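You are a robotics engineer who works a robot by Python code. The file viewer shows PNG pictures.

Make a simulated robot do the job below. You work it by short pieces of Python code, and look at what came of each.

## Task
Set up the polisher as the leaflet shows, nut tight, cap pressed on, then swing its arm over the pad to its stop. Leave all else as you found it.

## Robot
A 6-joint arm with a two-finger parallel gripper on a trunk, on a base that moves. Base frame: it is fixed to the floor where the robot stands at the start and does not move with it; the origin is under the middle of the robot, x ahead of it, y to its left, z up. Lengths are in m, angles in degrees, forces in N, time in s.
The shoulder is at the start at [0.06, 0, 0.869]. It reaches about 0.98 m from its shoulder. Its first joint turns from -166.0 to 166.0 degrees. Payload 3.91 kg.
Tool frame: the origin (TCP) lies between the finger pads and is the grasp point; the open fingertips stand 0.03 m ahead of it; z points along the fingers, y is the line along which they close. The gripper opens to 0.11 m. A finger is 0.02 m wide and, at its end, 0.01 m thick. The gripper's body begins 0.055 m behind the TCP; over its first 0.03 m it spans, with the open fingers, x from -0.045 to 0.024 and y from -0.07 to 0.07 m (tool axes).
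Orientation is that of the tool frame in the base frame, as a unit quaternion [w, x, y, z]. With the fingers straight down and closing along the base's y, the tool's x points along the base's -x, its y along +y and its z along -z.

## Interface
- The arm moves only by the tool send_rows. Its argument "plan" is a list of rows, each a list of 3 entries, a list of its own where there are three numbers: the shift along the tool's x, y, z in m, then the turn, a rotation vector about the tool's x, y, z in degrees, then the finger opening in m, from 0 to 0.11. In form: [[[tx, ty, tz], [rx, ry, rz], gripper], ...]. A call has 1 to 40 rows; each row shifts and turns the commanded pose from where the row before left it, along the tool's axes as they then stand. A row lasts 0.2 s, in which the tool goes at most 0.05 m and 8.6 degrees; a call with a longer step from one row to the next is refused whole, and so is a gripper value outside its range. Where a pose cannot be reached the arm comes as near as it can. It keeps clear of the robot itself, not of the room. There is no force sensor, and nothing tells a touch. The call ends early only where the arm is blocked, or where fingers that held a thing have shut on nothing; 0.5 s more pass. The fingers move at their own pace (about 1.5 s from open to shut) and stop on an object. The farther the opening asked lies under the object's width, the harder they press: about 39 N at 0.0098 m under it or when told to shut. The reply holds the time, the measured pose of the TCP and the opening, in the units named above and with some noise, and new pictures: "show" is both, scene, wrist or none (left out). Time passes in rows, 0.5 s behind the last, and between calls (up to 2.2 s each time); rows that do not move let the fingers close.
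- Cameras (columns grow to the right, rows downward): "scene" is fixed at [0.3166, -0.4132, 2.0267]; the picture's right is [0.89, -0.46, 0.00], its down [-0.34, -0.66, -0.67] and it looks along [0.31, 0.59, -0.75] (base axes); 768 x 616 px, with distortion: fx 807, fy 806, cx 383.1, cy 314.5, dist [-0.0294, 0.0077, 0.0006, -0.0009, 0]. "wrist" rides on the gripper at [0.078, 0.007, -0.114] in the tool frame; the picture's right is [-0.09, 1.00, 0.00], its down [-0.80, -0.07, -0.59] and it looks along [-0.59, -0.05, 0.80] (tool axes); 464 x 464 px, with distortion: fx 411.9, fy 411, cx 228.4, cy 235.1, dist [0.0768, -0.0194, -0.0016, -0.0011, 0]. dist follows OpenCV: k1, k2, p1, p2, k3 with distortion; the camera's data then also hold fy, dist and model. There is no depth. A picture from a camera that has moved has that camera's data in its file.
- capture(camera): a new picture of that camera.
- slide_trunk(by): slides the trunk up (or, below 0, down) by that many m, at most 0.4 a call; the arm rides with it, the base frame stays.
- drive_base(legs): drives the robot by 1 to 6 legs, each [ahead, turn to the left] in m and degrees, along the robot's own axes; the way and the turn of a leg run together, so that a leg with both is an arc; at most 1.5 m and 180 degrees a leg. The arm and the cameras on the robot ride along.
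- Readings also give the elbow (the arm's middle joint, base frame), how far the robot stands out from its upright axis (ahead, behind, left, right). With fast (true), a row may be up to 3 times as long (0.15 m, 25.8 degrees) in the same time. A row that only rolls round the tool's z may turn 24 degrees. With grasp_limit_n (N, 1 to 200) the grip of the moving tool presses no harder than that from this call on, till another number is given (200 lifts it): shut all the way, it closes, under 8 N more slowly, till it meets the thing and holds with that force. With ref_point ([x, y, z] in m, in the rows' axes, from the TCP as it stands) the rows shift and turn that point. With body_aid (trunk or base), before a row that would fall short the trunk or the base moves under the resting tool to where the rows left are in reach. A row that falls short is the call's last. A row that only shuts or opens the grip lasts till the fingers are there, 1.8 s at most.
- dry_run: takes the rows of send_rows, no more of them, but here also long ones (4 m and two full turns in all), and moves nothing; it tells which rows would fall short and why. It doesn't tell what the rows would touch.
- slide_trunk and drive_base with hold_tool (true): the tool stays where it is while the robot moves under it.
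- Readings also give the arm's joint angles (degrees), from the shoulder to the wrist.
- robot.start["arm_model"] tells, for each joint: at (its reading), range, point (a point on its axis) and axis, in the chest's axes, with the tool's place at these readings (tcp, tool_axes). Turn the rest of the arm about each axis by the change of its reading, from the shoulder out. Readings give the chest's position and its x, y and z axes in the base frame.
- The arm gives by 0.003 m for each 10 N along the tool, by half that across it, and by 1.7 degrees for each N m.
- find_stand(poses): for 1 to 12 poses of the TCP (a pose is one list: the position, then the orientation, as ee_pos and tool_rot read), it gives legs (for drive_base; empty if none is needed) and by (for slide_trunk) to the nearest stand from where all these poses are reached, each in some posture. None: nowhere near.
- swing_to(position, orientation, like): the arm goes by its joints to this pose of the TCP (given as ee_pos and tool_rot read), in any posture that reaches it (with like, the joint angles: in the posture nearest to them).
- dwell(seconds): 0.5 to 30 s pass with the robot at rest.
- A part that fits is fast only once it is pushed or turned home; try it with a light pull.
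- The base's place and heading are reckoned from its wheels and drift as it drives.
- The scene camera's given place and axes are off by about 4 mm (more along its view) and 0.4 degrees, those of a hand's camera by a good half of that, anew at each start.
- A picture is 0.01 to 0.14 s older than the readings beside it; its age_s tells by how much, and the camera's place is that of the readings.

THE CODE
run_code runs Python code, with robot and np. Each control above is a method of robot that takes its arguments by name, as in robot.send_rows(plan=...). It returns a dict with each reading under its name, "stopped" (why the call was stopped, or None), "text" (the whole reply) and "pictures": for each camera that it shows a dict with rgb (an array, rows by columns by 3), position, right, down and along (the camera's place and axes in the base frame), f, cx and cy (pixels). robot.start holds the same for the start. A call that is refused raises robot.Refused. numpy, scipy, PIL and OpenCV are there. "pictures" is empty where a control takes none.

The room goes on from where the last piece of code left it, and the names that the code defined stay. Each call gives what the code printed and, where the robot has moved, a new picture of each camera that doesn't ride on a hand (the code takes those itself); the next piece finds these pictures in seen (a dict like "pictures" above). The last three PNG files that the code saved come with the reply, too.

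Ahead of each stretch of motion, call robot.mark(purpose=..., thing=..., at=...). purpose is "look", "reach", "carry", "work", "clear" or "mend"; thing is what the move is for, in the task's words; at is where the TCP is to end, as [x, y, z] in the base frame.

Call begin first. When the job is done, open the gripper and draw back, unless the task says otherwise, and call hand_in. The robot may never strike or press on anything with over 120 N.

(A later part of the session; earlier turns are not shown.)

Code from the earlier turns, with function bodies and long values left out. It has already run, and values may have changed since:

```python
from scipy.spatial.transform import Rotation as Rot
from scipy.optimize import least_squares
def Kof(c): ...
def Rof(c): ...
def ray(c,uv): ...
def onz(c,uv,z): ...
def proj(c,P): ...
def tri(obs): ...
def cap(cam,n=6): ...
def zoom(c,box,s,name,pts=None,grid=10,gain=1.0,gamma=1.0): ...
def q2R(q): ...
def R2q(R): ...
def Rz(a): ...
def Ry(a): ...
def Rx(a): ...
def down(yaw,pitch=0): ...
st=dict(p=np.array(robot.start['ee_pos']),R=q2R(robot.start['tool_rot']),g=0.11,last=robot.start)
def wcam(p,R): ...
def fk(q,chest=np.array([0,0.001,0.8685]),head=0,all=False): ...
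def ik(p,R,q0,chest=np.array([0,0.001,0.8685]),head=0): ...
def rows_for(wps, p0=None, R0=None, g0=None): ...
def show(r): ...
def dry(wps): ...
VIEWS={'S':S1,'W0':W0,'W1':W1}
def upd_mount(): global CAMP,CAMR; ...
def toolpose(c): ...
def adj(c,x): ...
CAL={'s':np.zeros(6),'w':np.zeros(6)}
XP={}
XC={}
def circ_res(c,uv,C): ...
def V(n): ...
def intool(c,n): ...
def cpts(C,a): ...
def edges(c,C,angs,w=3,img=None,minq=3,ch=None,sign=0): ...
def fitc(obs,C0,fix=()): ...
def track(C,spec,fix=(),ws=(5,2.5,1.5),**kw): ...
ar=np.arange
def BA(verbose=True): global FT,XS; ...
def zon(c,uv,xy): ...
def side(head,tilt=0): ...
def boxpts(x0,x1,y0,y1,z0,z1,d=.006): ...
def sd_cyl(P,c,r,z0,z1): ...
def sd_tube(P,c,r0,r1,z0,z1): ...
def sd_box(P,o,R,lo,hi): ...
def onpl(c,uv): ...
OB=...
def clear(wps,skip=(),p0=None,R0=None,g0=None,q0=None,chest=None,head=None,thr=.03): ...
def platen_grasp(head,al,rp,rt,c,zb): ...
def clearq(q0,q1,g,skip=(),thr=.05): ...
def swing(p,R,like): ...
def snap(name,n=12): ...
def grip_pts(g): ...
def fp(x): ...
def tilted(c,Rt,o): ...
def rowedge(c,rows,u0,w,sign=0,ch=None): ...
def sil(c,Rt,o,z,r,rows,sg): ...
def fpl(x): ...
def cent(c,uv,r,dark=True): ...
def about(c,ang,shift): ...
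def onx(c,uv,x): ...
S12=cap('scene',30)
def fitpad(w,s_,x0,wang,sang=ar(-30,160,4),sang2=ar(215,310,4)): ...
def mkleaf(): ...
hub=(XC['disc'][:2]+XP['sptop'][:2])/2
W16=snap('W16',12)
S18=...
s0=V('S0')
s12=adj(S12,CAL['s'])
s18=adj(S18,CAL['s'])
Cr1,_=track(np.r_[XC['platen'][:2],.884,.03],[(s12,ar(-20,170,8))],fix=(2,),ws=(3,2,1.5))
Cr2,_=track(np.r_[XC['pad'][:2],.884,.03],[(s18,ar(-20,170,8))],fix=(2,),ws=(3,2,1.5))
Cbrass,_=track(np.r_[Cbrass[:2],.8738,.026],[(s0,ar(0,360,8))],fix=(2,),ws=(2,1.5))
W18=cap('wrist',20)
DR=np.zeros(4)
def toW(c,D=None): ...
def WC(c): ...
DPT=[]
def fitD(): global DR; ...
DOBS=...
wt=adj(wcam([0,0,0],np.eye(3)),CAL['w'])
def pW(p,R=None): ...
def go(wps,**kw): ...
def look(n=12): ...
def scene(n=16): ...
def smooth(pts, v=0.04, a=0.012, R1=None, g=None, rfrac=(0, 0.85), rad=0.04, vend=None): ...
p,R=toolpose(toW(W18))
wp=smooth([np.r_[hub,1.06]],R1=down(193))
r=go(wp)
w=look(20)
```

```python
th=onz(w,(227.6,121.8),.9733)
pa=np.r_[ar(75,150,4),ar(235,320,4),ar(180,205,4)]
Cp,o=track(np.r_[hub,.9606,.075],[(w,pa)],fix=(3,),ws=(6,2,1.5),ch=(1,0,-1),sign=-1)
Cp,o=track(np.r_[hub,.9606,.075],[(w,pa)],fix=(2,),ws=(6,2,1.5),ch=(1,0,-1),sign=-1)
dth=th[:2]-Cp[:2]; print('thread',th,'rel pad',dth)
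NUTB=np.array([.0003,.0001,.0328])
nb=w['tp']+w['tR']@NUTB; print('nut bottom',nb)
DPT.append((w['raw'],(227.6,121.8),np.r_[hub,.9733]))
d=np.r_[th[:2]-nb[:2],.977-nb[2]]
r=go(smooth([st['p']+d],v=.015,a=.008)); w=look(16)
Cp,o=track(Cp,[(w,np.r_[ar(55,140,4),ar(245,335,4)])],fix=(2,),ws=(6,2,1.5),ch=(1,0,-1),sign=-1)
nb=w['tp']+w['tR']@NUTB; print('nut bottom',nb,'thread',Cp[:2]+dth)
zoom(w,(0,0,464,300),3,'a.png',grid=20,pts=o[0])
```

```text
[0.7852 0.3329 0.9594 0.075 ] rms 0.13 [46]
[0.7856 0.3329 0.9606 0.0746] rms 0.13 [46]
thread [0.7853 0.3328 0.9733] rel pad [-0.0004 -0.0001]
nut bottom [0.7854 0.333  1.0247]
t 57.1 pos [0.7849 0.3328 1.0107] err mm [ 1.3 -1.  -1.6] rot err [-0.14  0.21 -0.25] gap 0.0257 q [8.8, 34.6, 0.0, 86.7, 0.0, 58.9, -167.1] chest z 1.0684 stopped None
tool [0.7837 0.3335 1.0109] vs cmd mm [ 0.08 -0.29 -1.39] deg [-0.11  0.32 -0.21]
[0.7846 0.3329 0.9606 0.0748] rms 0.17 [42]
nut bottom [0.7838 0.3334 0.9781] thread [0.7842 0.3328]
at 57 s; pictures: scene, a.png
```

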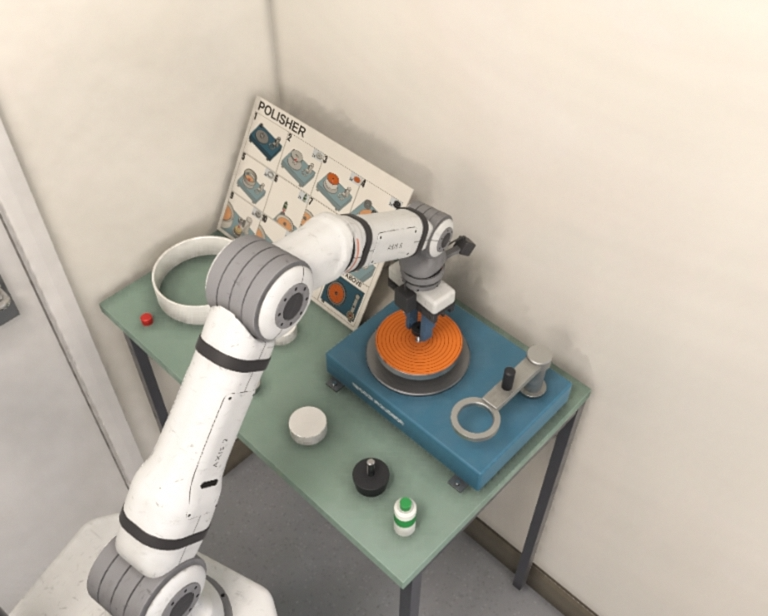

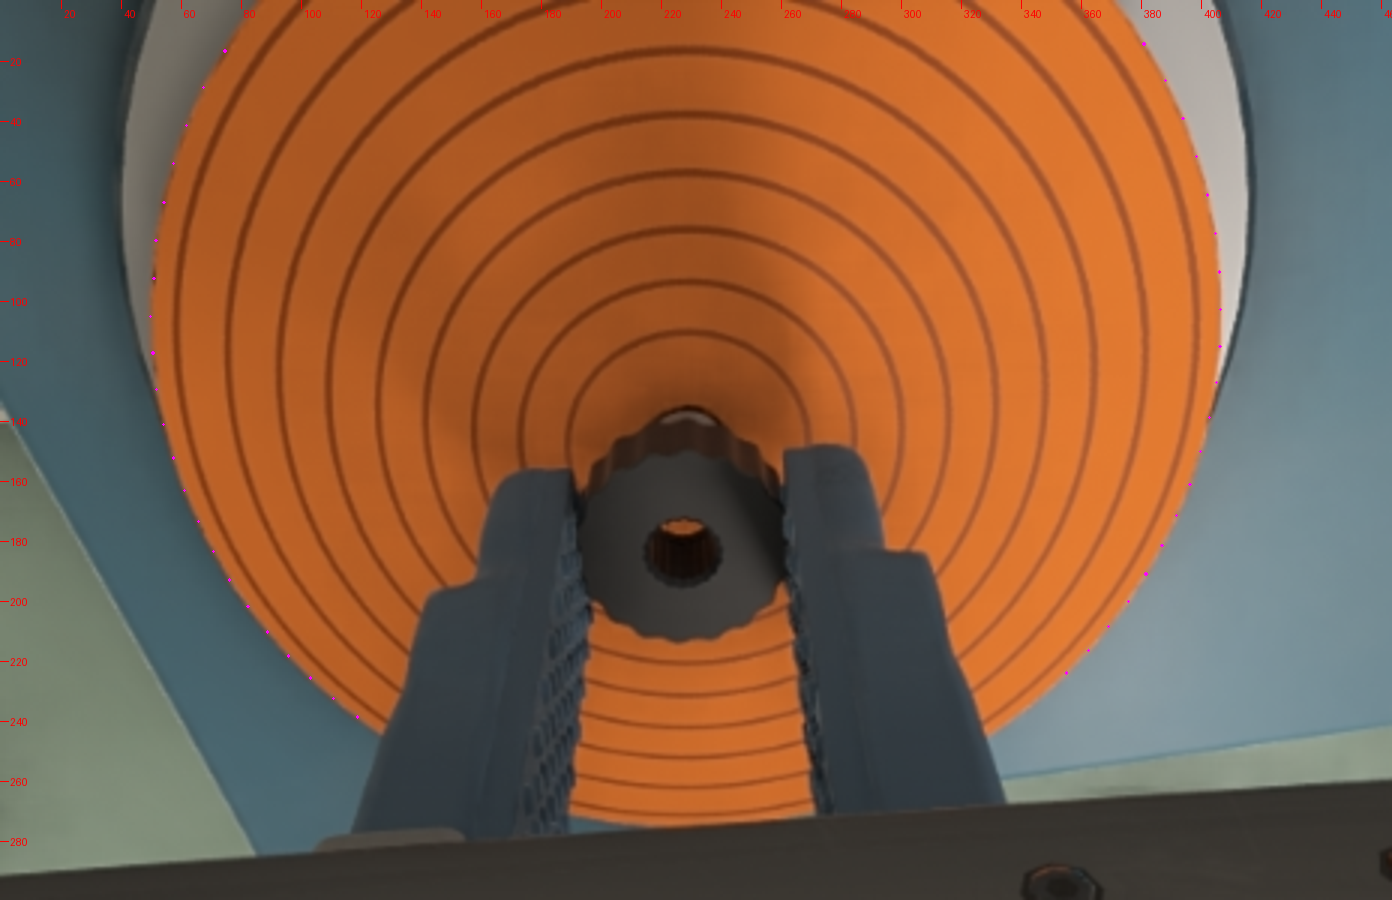

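```python
def nutstate(name='a.png',n=16):
    w=look(n); yaw=np.degrees(np.arctan2(-w['tR'][0,1],w['tR'][1,1]))
    C,o=track(np.r_[Cp[:3],.0748],[(w,yaw+np.r_[ar(-135,-52,3),ar(52,135,3)])],fix=(3,),ws=(8,2,1.5),ch=(1,0,-1),sign=-1)
    nb=w['tp']+w['tR']@NUTB; wt['rgb']=w['rgb']
    Cn,_=track([0,0,.0212,.0139],[(wt,ar(120,240,3))],fix=(2,3),ws=(4,2,2))
    print('yaw %.1f'%yaw,'hand-nut above pad mm %.2f'%((nb[2]-C[2])*1e3),'off axis mm',np.round((nb[:2]-C[:2]-dth)*1e3,2),'cmd z',round(st['p'][2],4))
    zoom(w,(150,100,310,240),6,name,gamma=.6); return w
r=go([(st['p']+[.0004,-.0005,-.003],None,None),(st['p']+[.0004,-.0005,-.009],None,None,.002)]); w=nutstate()
```

```text
t 58.4 pos [0.7843 0.3318 1.0009] err mm [ 0.3 -1.5 -2.4] rot err [-0.27  0.31 -0.02] gap 0.0257 q [8.8, 35.3, 0.0, 87.1, -0.1, 58.0, -167.1] chest z 1.0683 stopped None
tool [0.7836 0.3313 1.0025] vs cmd mm [-0.42 -1.93 -0.77] deg [-0.27  0.39 -0.13]
[0.7847 0.3309 0.9617 0.0748] rms 0.17 [56]
[0.0005 0.0002 0.0212 0.0139] rms 0.52 [40]
yaw -167.1 hand-nut above pad mm 7.97 off axis mm [-0.68  0.4 ] cmd z 1.0033
at 58 s; pictures: scene, a.png
```

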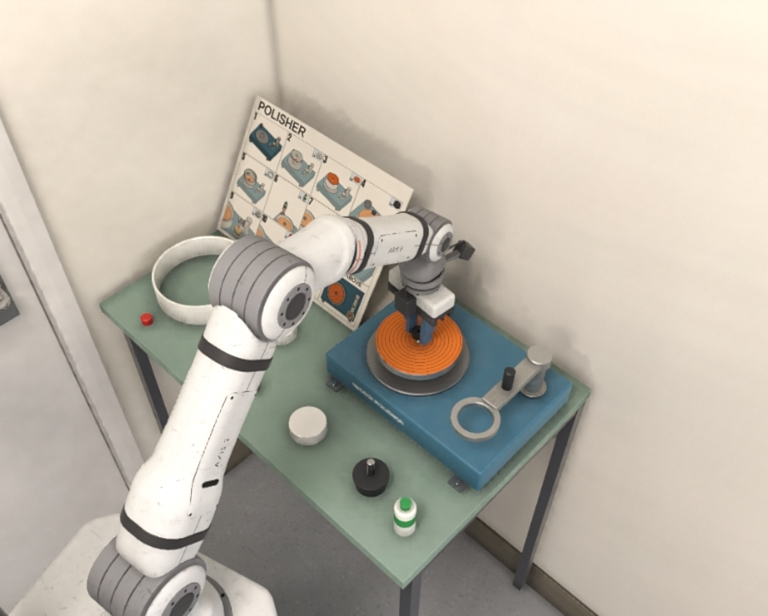

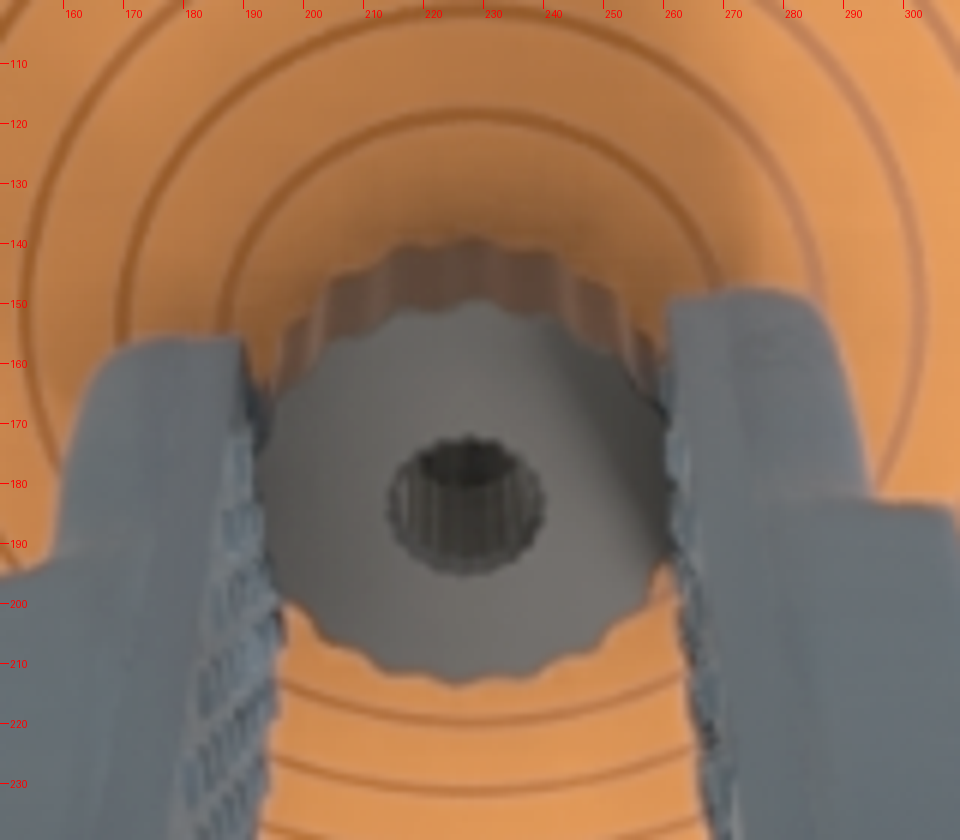

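```python
robot.mark(purpose='work',thing='nut',at=[float(hub[0]),float(hub[1]),.994])
r=go([(st['p']+[.0005,-.0003,-.005],None,None,.0017)]); w=nutstate()
```

```text
t 59.1 pos [0.7848 0.3319 1.0002] err mm [ 0.3 -1.1  1.9] rot err [-0.27  0.31 -0.02] gap 0.0257 q [8.8, 35.5, 0.0, 87.2, -0.1, 57.7, -167.1] chest z 1.0683 stopped None
tool [0.7835 0.3333 0.9992] vs cmd mm [-1.03  0.3   0.89] deg [-0.26  0.28 -0.2 ]
[0.7853 0.3333 0.9606 0.0748] rms 0.17 [55]
[0.0005 0.0002 0.0212 0.0139] rms 0.51 [40]
yaw -167.2 hand-nut above pad mm 5.72 off axis mm [-1.3 -0.1] cmd z 0.9983
at 59 s; pictures: scene, a.png
```

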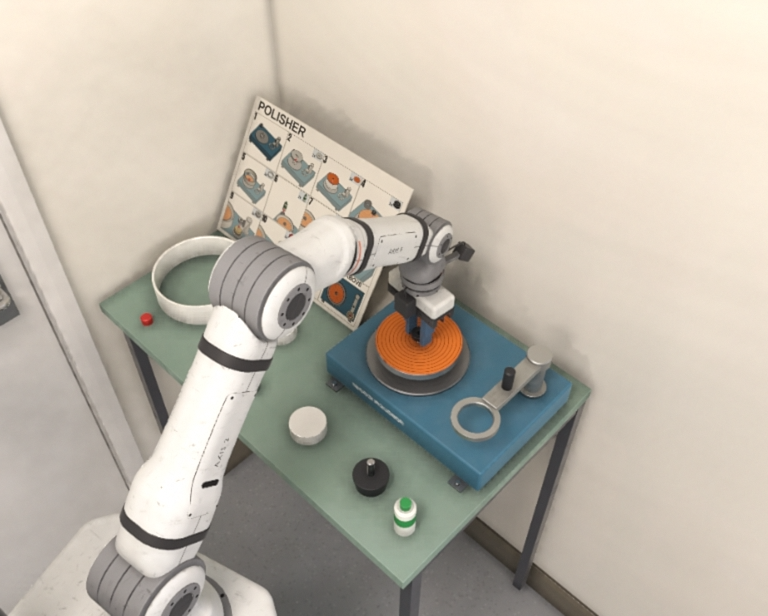

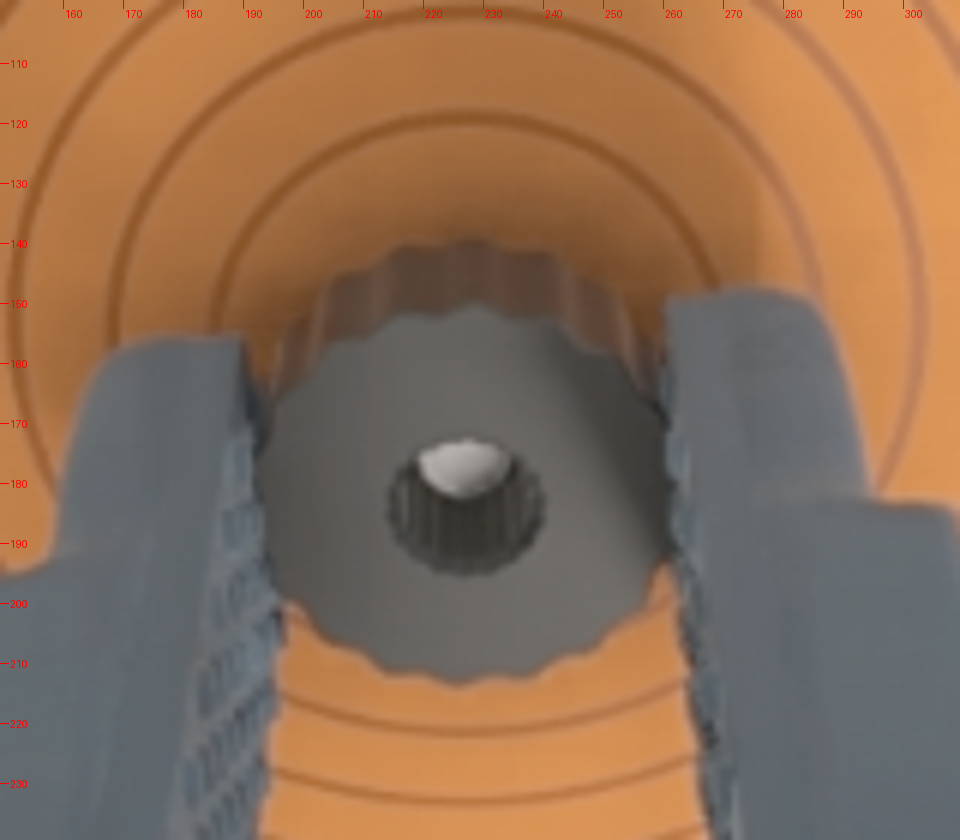

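```python
def turn(deg,dz=0,step=20,g=None):
    n=int(np.ceil(abs(deg)/step)); return [(st['p']+[0,0,dz*(i+1)/n],st['R']@Rz(deg*(i+1)/n),g,.05,24) for i in range(n)]
r=go(turn(165,0,21)); w=nutstate()
```

```text
t 61.2 pos [0.7867 0.333  0.9989] err mm [2.2 0.1 0.6] rot err [ 0.17 -0.19  0.01] gap 0.0257 q [8.9, 35.3, 0.0, 87.6, 0.1, 56.7, -2.5] chest z 1.0687 stopped None
tool [0.7866 0.333  0.9985] vs cmd mm [2.13 0.04 0.22] deg [ 0.27 -0.18 -0.04]
[0.7859 0.3327 0.9607 0.0748] rms 0.12 [56]
[0.0004 0.0001 0.0212 0.0139] rms 0.71 [39]
yaw 28.0 hand-nut above pad mm 5.04 off axis mm [0.85 0.5 ] cmd z 0.9983
at 61 s; pictures: scene, a.png
```

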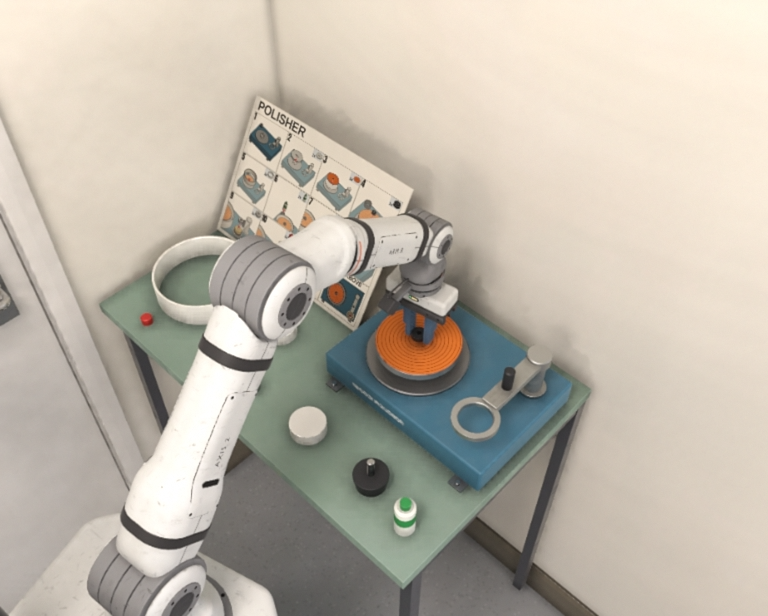

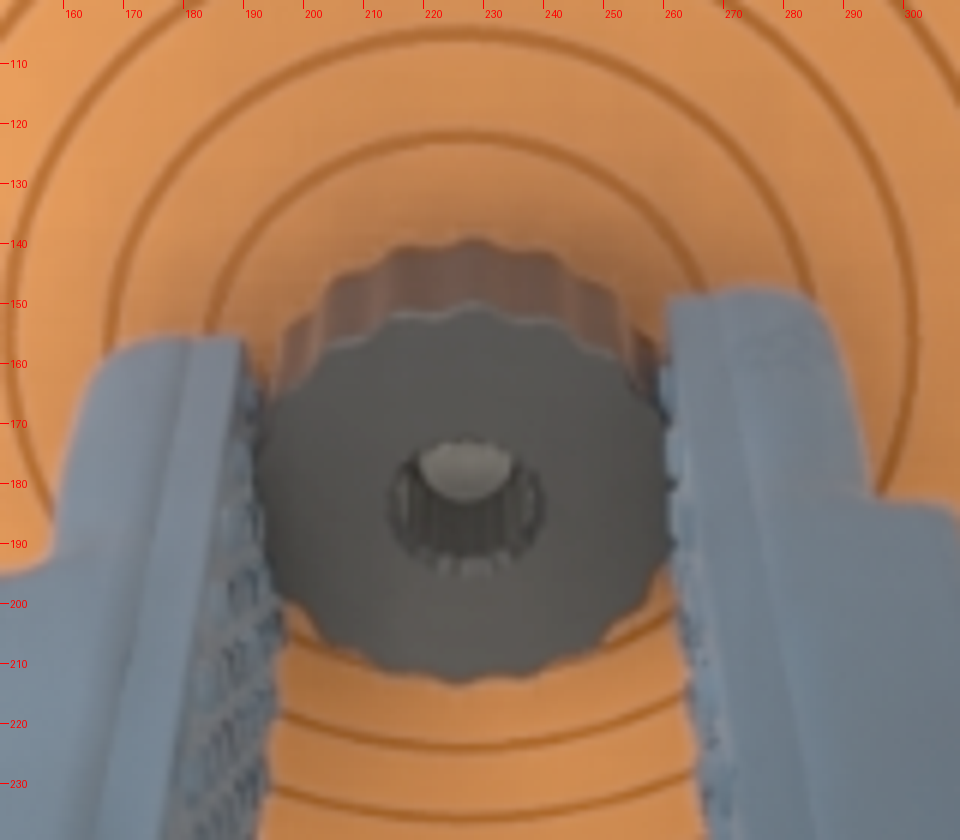

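```python
r=go(turn(170,-.0003,22)); w=nutstate()
```

```text
t 63.3 pos [0.784  0.3309 0.9968] err mm [-0.5 -2.1 -1.2] rot err [-0.33  0.25  0.02] gap 0.0257 q [8.8, 35.5, 0.0, 87.4, -0.3, 57.4, 167.9] chest z 1.0686 stopped None
tool [0.7833 0.3329 0.9978] vs cmd mm [-1.26 -0.08 -0.15] deg [-0.43  0.16 -0.04]
[0.785  0.3333 0.9605 0.0748] rms 0.13 [56]
[0.0005 0.0001 0.0212 0.0139] rms 0.54 [40]
yaw -142.0 hand-nut above pad mm 4.49 off axis mm [-1.17 -0.4 ] cmd z 0.998
at 63 s; pictures: scene, a.png
```

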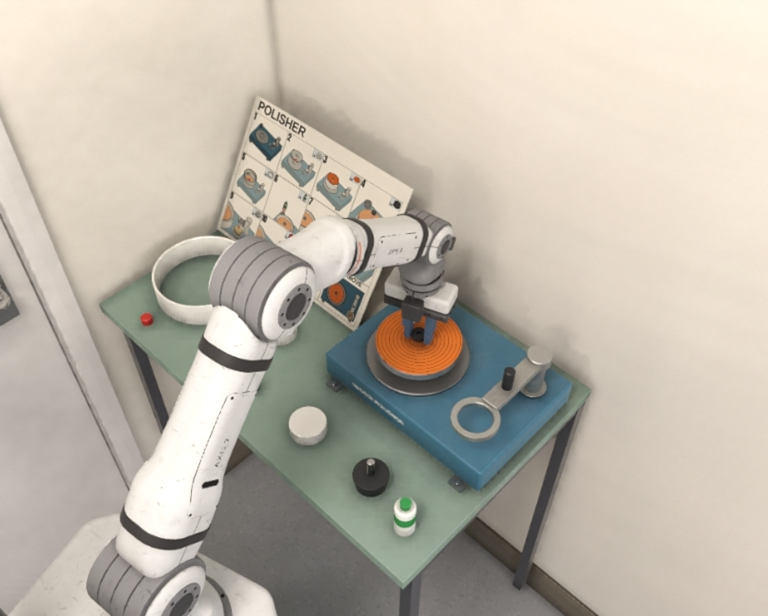

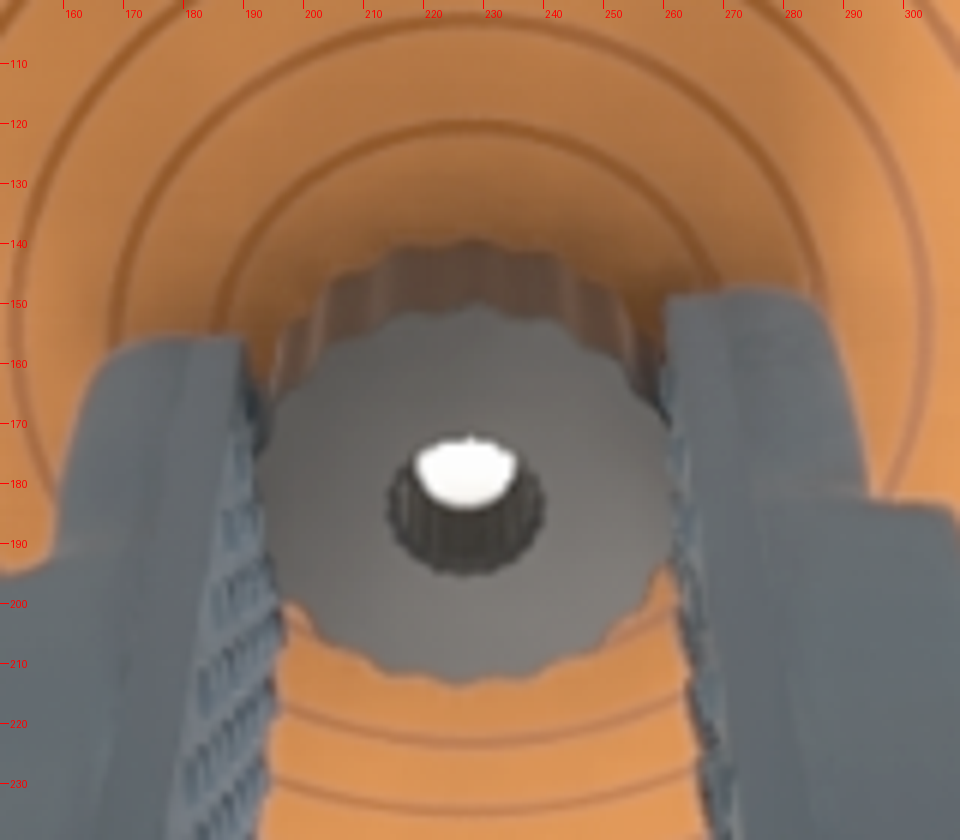

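```python
def rewind(deg,dz=0):
    return go([(None,None,.036)]+turn(-deg,dz,23.9,.036)+[(None,None,None),(None,None,0.0)])
r=rewind(334,.0012); w=nutstate('b.png')
if not r['stopped']: r=go(turn(334,-.00116,23.9)); w=nutstate()
```

```text
t 67.8 pos [0.786 0.332 0.999] err mm [ 1.5 -1.  -0.2] rot err [-0.01  0.11  0.28] gap 0.0265 q [8.9, 35.5, 0.0, 87.3, 0.0, 57.2, -166.7] chest z 1.0696 stopped None
tool [0.7843 0.3313 0.9981] vs cmd mm [-0.19 -1.65 -1.13] deg [-0.06  0.08  0.32]
[0.784  0.3309 0.9604 0.0748] rms 0.15 [56]
[-0.0015  0.0003  0.0212  0.0139] rms 0.56 [40]
yaw -167.7 hand-nut above pad mm 4.84 off axis mm [0.95 0.44] cmd z 0.9992
t 71.0 pos [0.7857 0.3324 0.9969] err mm [ 1.2 -0.6 -1.1] rot err [ 0.15 -0.07 -0.09] gap 0.0265 q [8.9, 35.4, 0.0, 87.7, 0.1, 56.7, 167.6] chest z 1.0696 stopped None
tool [0.7847 0.3328 0.9964] vs cmd mm [ 0.19 -0.13 -1.66] deg [ 0.18 -0.12 -0.06]
[0.7847 0.3323 0.9599 0.0748] rms 0.18 [56]
[-0.0016  0.0001  0.0212  0.0139] rms 0.54 [40]
yaw -142.1 hand-nut above pad mm 3.61 off axis mm [0.69 0.86] cmd z 0.998
at 71 s; pictures: scene, b.png, a.png
```

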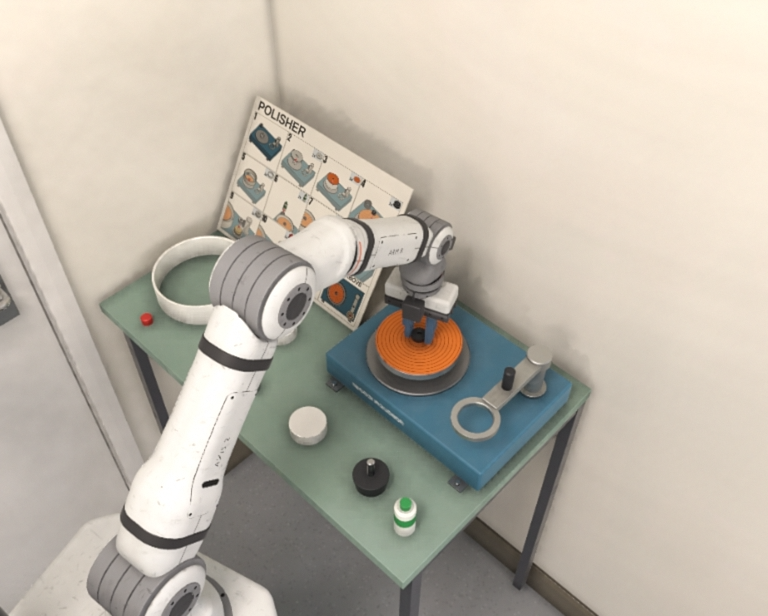

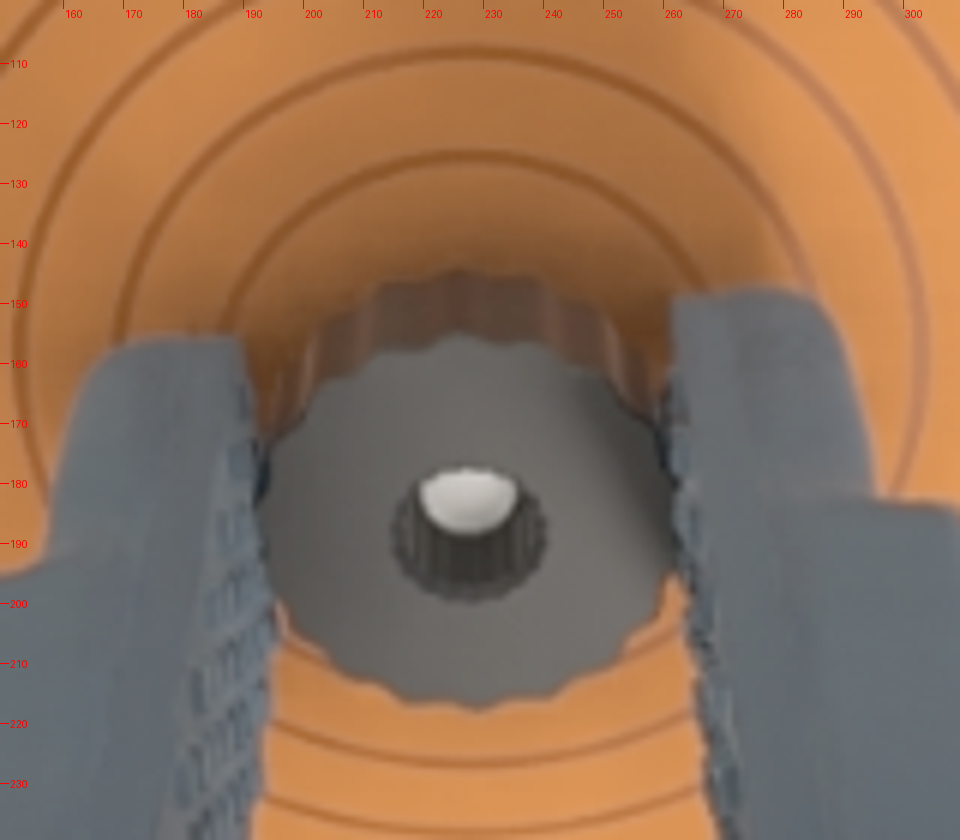

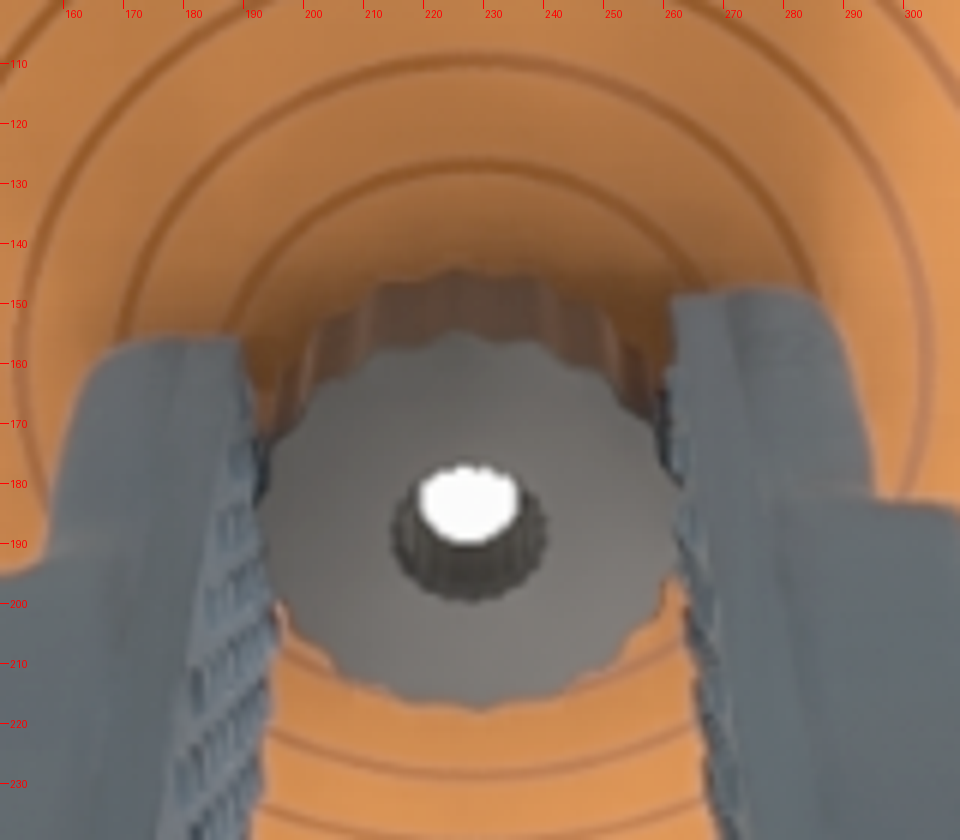

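```python
def rewind(deg,d=(0,0,0)):
    n=int(np.ceil(deg/23.9)); return go([(None,None,.036)]+[(st['p']+np.array(d)*(i+1)/n,st['R']@Rz(-deg*(i+1)/n),None,.05,24) for i in range(n)]+[(None,None,None),(None,None,0.0)])
r=rewind(334,(-.0011,-.0002,0)); w=nutstate('b.png')
if not r['stopped']: r=go(turn(334,-.00118,23.9)); w=nutstate()
```

```text
t 75.5 pos [0.7847 0.3321 0.9977] err mm [ 1.3 -0.7 -0.3] rot err [-0.24  0.09  0.28] gap 0.0268 q [8.8, 35.3, 0.0, 88.0, -0.1, 56.9, -166.5] chest z 1.0696 stopped None
tool [0.7825 0.3326 0.9969] vs cmd mm [-0.86 -0.2  -1.11] deg [-0.22  0.1   0.26]
[0.7848 0.3327 0.961  0.0748] rms 0.12 [55]
[0.0007 0.0001 0.0212 0.0139] rms 0.62 [40]
yaw -167.7 hand-nut above pad mm 3.10 off axis mm [-1.66 -0.12] cmd z 0.998
t 78.8 pos [0.7849 0.33   0.995 ] err mm [ 1.5 -2.8 -1.8] rot err [-0.25  0.03 -0.2 ] gap 0.0268 q [8.7, 35.4, 0.0, 88.0, -0.3, 56.7, 167.9] chest z 1.069 stopped None
tool [0.7824 0.331  0.9948] vs cmd mm [-1.   -1.75 -2.05] deg [-0.3   0.02  0.06]
[0.7845 0.3318 0.9601 0.0748] rms 0.17 [56]
[0.0006 0.0001 0.0212 0.0139] rms 0.73 [40]
yaw -141.9 hand-nut above pad mm 1.92 off axis mm [-1.4  -0.71] cmd z 0.9968
at 79 s; pictures: scene, b.png, a.png
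```

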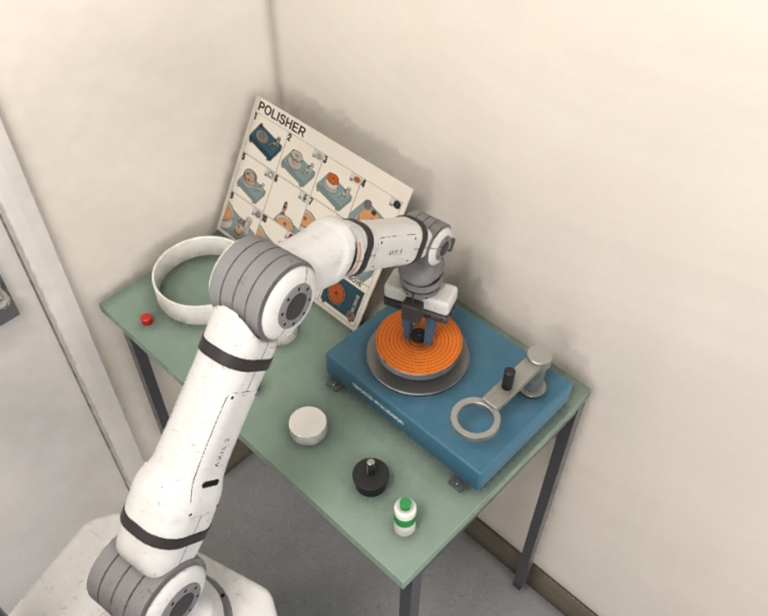

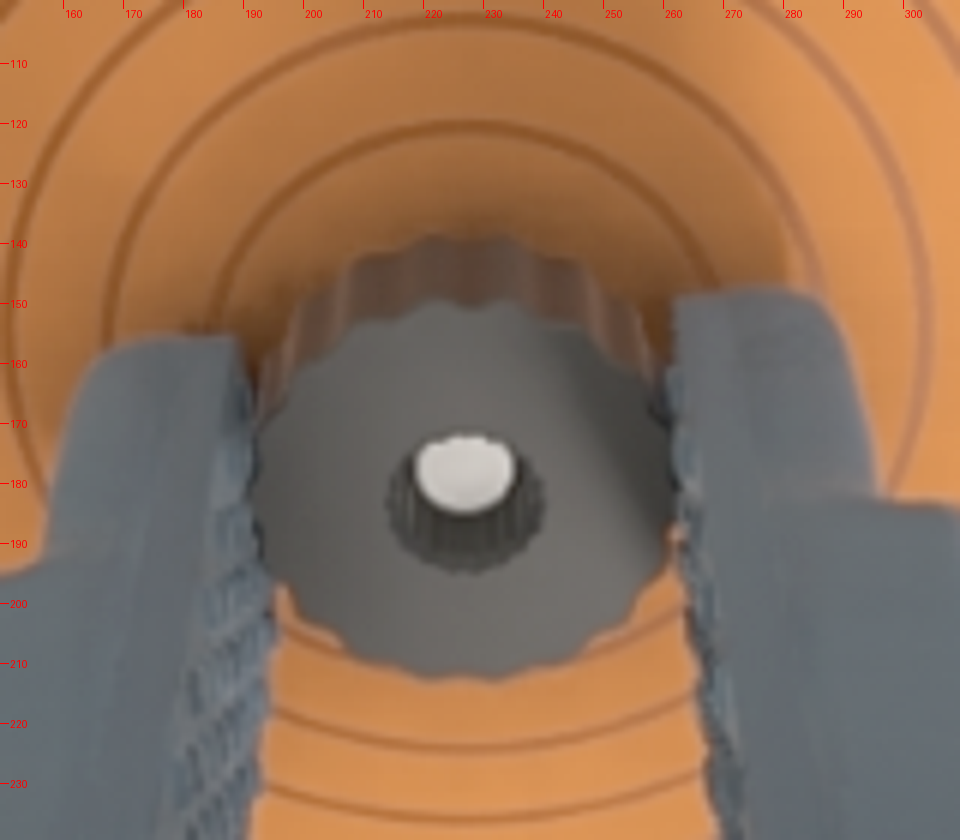

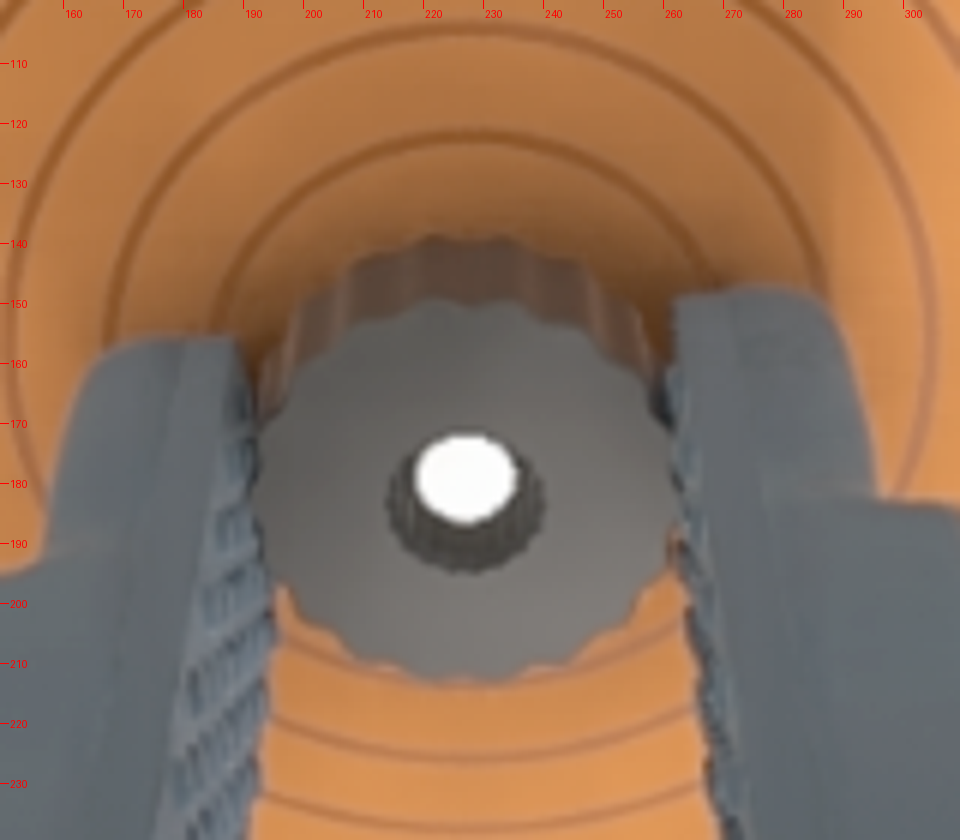

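```python
r=rewind(334,(.0004,0,0)); w=nutstate('b.png')
if not r['stopped']: r=go(turn(334,-.00118,23.9)); w=nutstate()
```

```text
t 83.3 pos [0.7834 0.3316 0.996 ] err mm [-0.4 -1.2 -0.8] rot err [0.23 0.02 0.28] gap 0.026 q [8.9, 35.4, 0.0, 88.0, 0.2, 56.5, -166.8] chest z 1.0691 stopped None
tool [0.7828 0.3328 0.9957] vs cmd mm [-0.97  0.05 -1.18] deg [ 0.15 -0.04  0.24]
[0.7843 0.3328 0.9606 0.0748] rms 0.12 [56]
[-0.0003 -0.      0.0212  0.0139] rms 0.76 [40]
yaw -167.8 hand-nut above pad mm 2.23 off axis mm [-0.74  0.15] cmd z 0.9968
t 86.6 pos [0.7852 0.331  0.9942] err mm [ 1.4 -1.8 -1.4] rot err [-0.18  0.18 -0.09] gap 0.0258 q [8.8, 35.6, 0.0, 87.8, 0.0, 56.7, 167.8] chest z 1.0691 stopped None
tool [0.7834 0.3326 0.9951] vs cmd mm [-0.42 -0.18 -0.58] deg [-0.1   0.15 -0.16]
[0.7847 0.3328 0.9613 0.0748] rms 0.13 [56]
[0.     0.0001 0.0212 0.0139] rms 0.56 [40]
yaw -142.2 hand-nut above pad mm 0.99 off axis mm [-0.71 -0.07] cmd z 0.9957
at 87 s; pictures: scene, b.png, a.png
```

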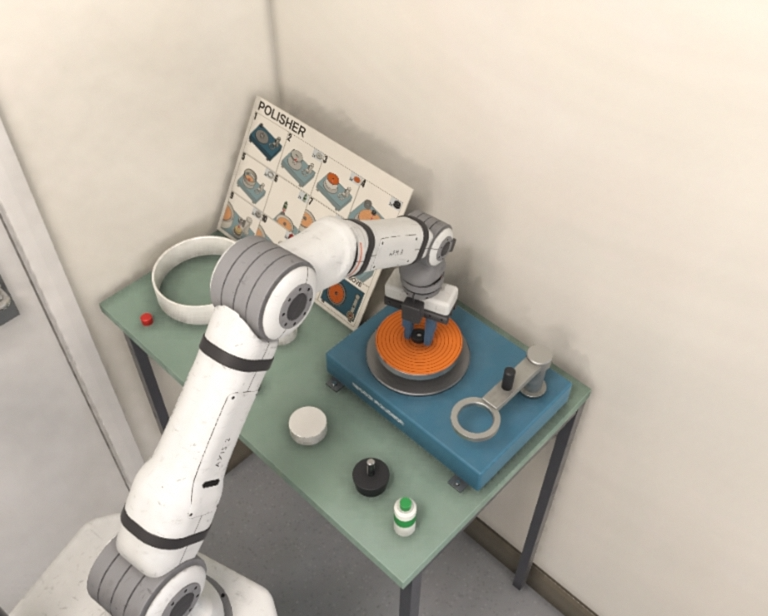

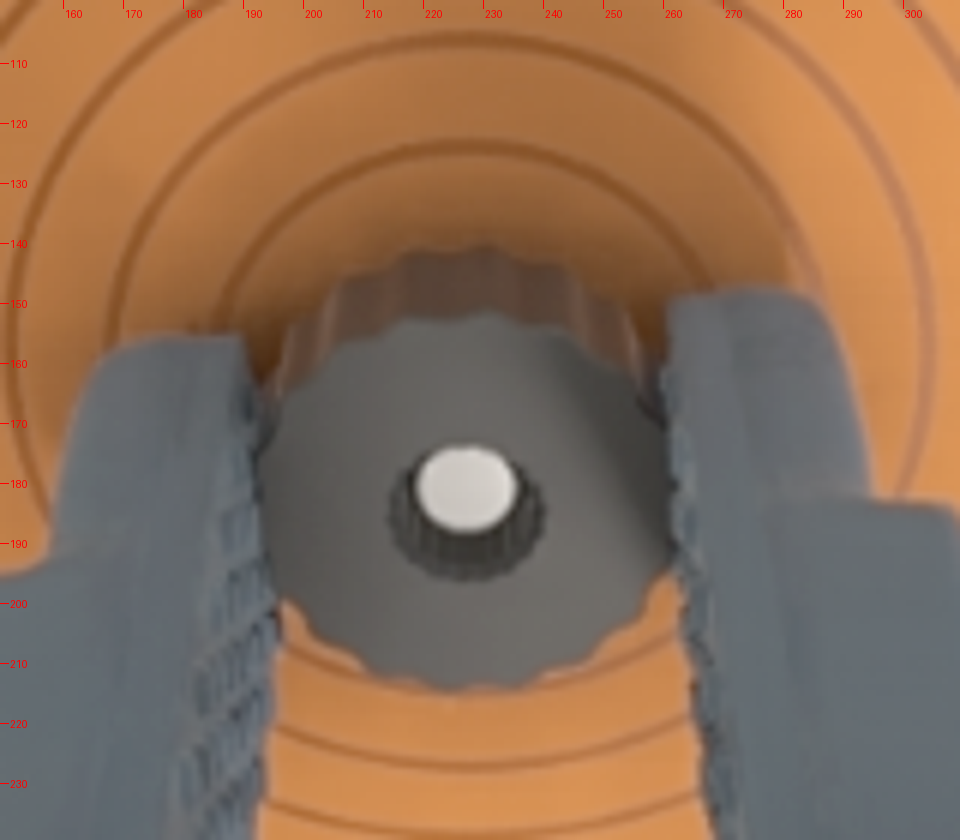

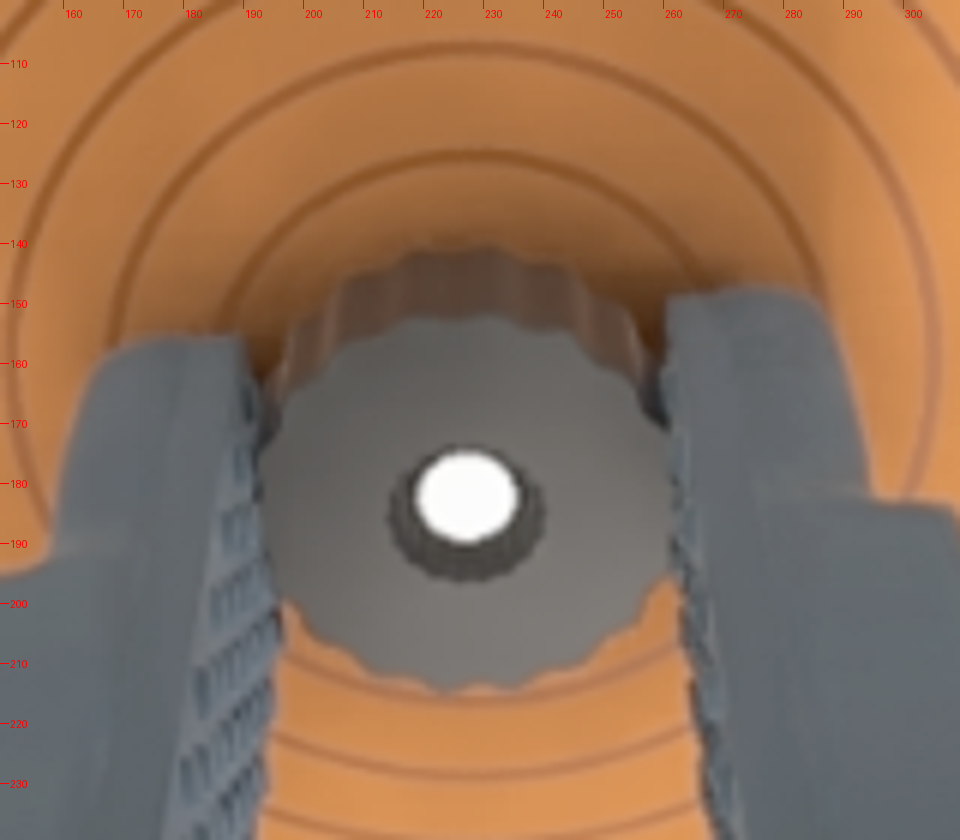

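```python
r=rewind(334,(0,0,0)); w=nutstate('b.png')
if not r['stopped']: r=go(turn(190,-.00066,23.9)); w=nutstate()
```

```text
t 91.3 pos [0.7834 0.3326 0.9927] err mm [-0.4 -0.2 -2.9] rot err [-0.    0.   -0.17] gap 0.0259 q [8.8, 35.4, 0.0, 88.3, 0.1, 56.2, -166.3] chest z 1.0691 stopped None
tool [0.7822 0.3322 0.9935] vs cmd mm [-1.6  -0.62 -2.16] deg [ 0.1  -0.01 -0.22]
[0.7846 0.3324 0.9608 0.0748] rms 0.14 [56]
[0.0003 0.0002 0.0212 0.0139] rms 0.46 [40]
yaw -168.2 hand-nut above pad mm -0.08 off axis mm [-1.74 -0.06] cmd z 0.9957
t 93.5 pos [0.7835 0.3329 0.9924] err mm [-0.3  0.1 -2.6] rot err [ 0.   -0.11  0.98] gap 0.0267 q [8.8, 35.5, 0.0, 88.2, 0.1, 56.3, 22.5] chest z 1.0691 stopped None
tool [0.7821 0.3325 0.9924] vs cmd mm [-1.67 -0.26 -2.64] deg [ 0.16 -0.02  1.1 ]
[0.7845 0.333  0.96   0.0748] rms 0.11 [56]
[-0.0034  0.0001  0.0212  0.0139] rms 0.50 [40]
yaw 3.1 hand-nut above pad mm -0.45 off axis mm [-2.34 -0.2 ] cmd z 0.995
at 94 s; pictures: scene, b.png, a.png
```

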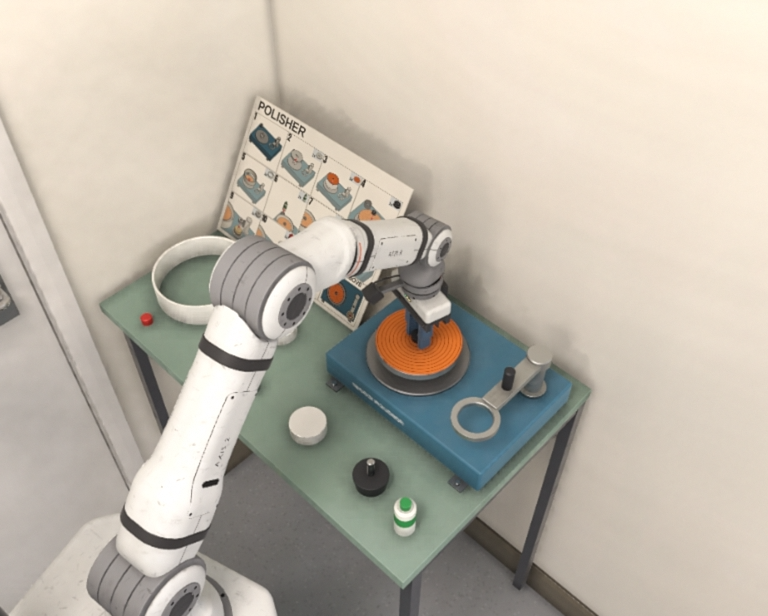

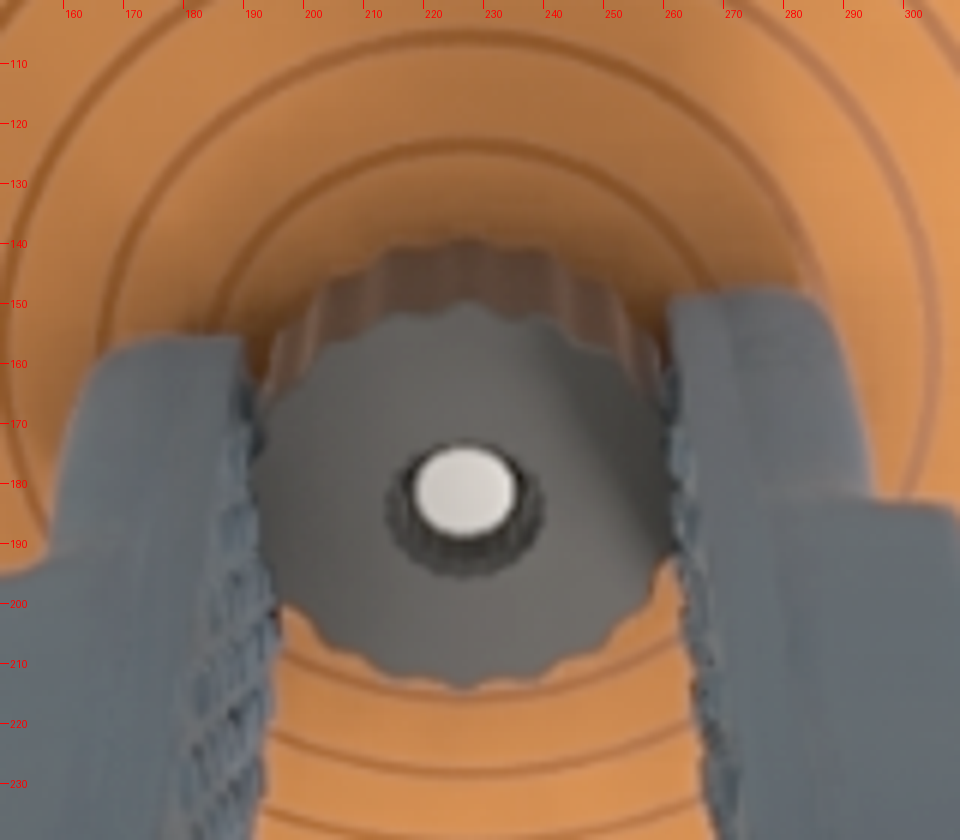

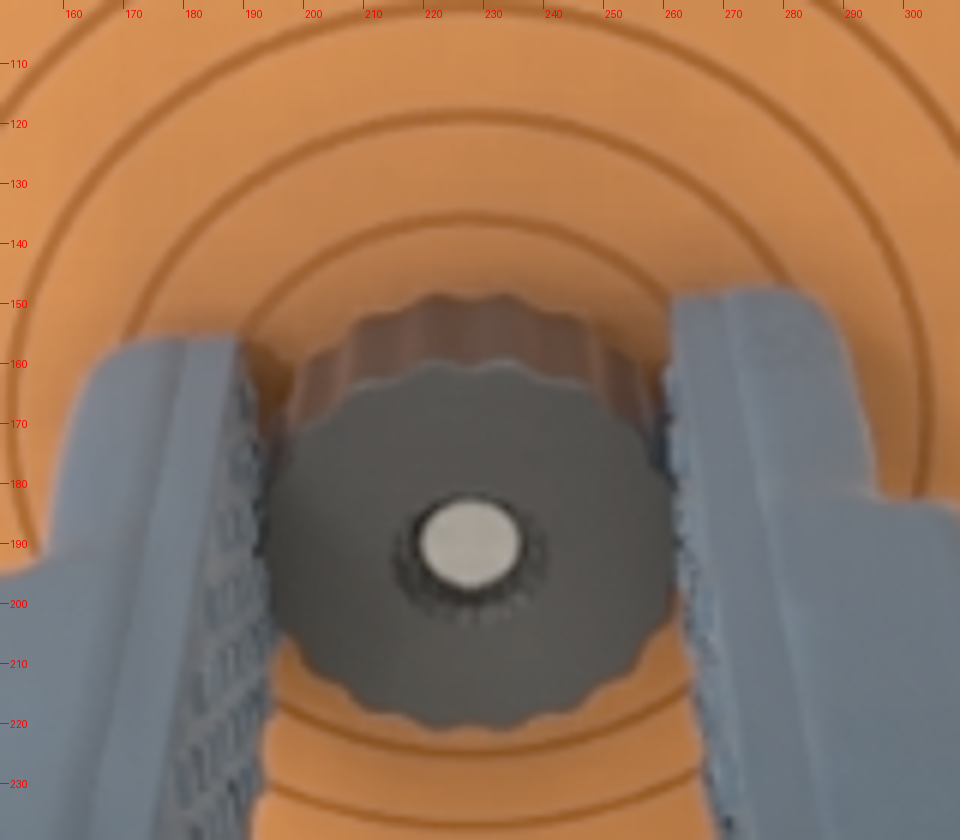

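```python
def knurl(w):
    wt['rgb']=w['rgb']; Cn,o=track([-.002,0,.0212,.0139],[(wt,ar(115,245,1.5))],fix=(2,3),ws=(6,3,2.5))
    P=onz(wt,o[0],.0212)-Cn[:3]; rad=np.hypot(P[:,0],P[:,1]); Pw=P@w['tR'].T; a=np.arctan2(Pw[:,1],Pw[:,0])
    for N in(16,18,20):
        z=np.mean((rad-rad.mean())*np.exp(1j*N*a)); print(N,'amp mm %.2f'%(abs(z)*2e3),'world phase deg %.1f'%((np.degrees(np.angle(z))/N)%(360/N)))
knurl(w)
r=go(turn(28,0,7)); w=nutstate(); knurl(w)
```

```text
[-0.0034  0.0001  0.0212  0.0139] rms 0.50 [87]
16 amp mm 0.12 world phase deg 8.5
18 amp mm 0.32 world phase deg 7.9
20 amp mm 0.10 world phase deg 7.5
t 94.7 pos [0.7839 0.3322 0.9938] err mm [ 0.1 -0.6 -1.2] rot err [0.36 0.04 0.81] gap 0.0257 q [8.8, 35.5, 0.0, 88.2, 0.4, 56.2, 50.6] chest z 1.0681 stopped None
tool [0.784  0.333  0.9931] vs cmd mm [ 0.18  0.25 -1.91] deg [0.45 0.11 0.74]
[0.7861 0.3329 0.9608 0.0748] rms 0.12 [56]
[-0.0033  0.0002  0.0212  0.0139] rms 0.45 [40]
yaw -25.3 hand-nut above pad mm -0.49 off axis mm [-2.07  0.74] cmd z 0.995
[-0.0033  0.0002  0.0212  0.0139] rms 0.45 [87]
16 amp mm 0.09 world phase deg 11.0
18 amp mm 0.29 world phase deg 7.8
20 amp mm 0.09 world phase deg 4.6
at 95 s; pictures: scene, a.png
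```

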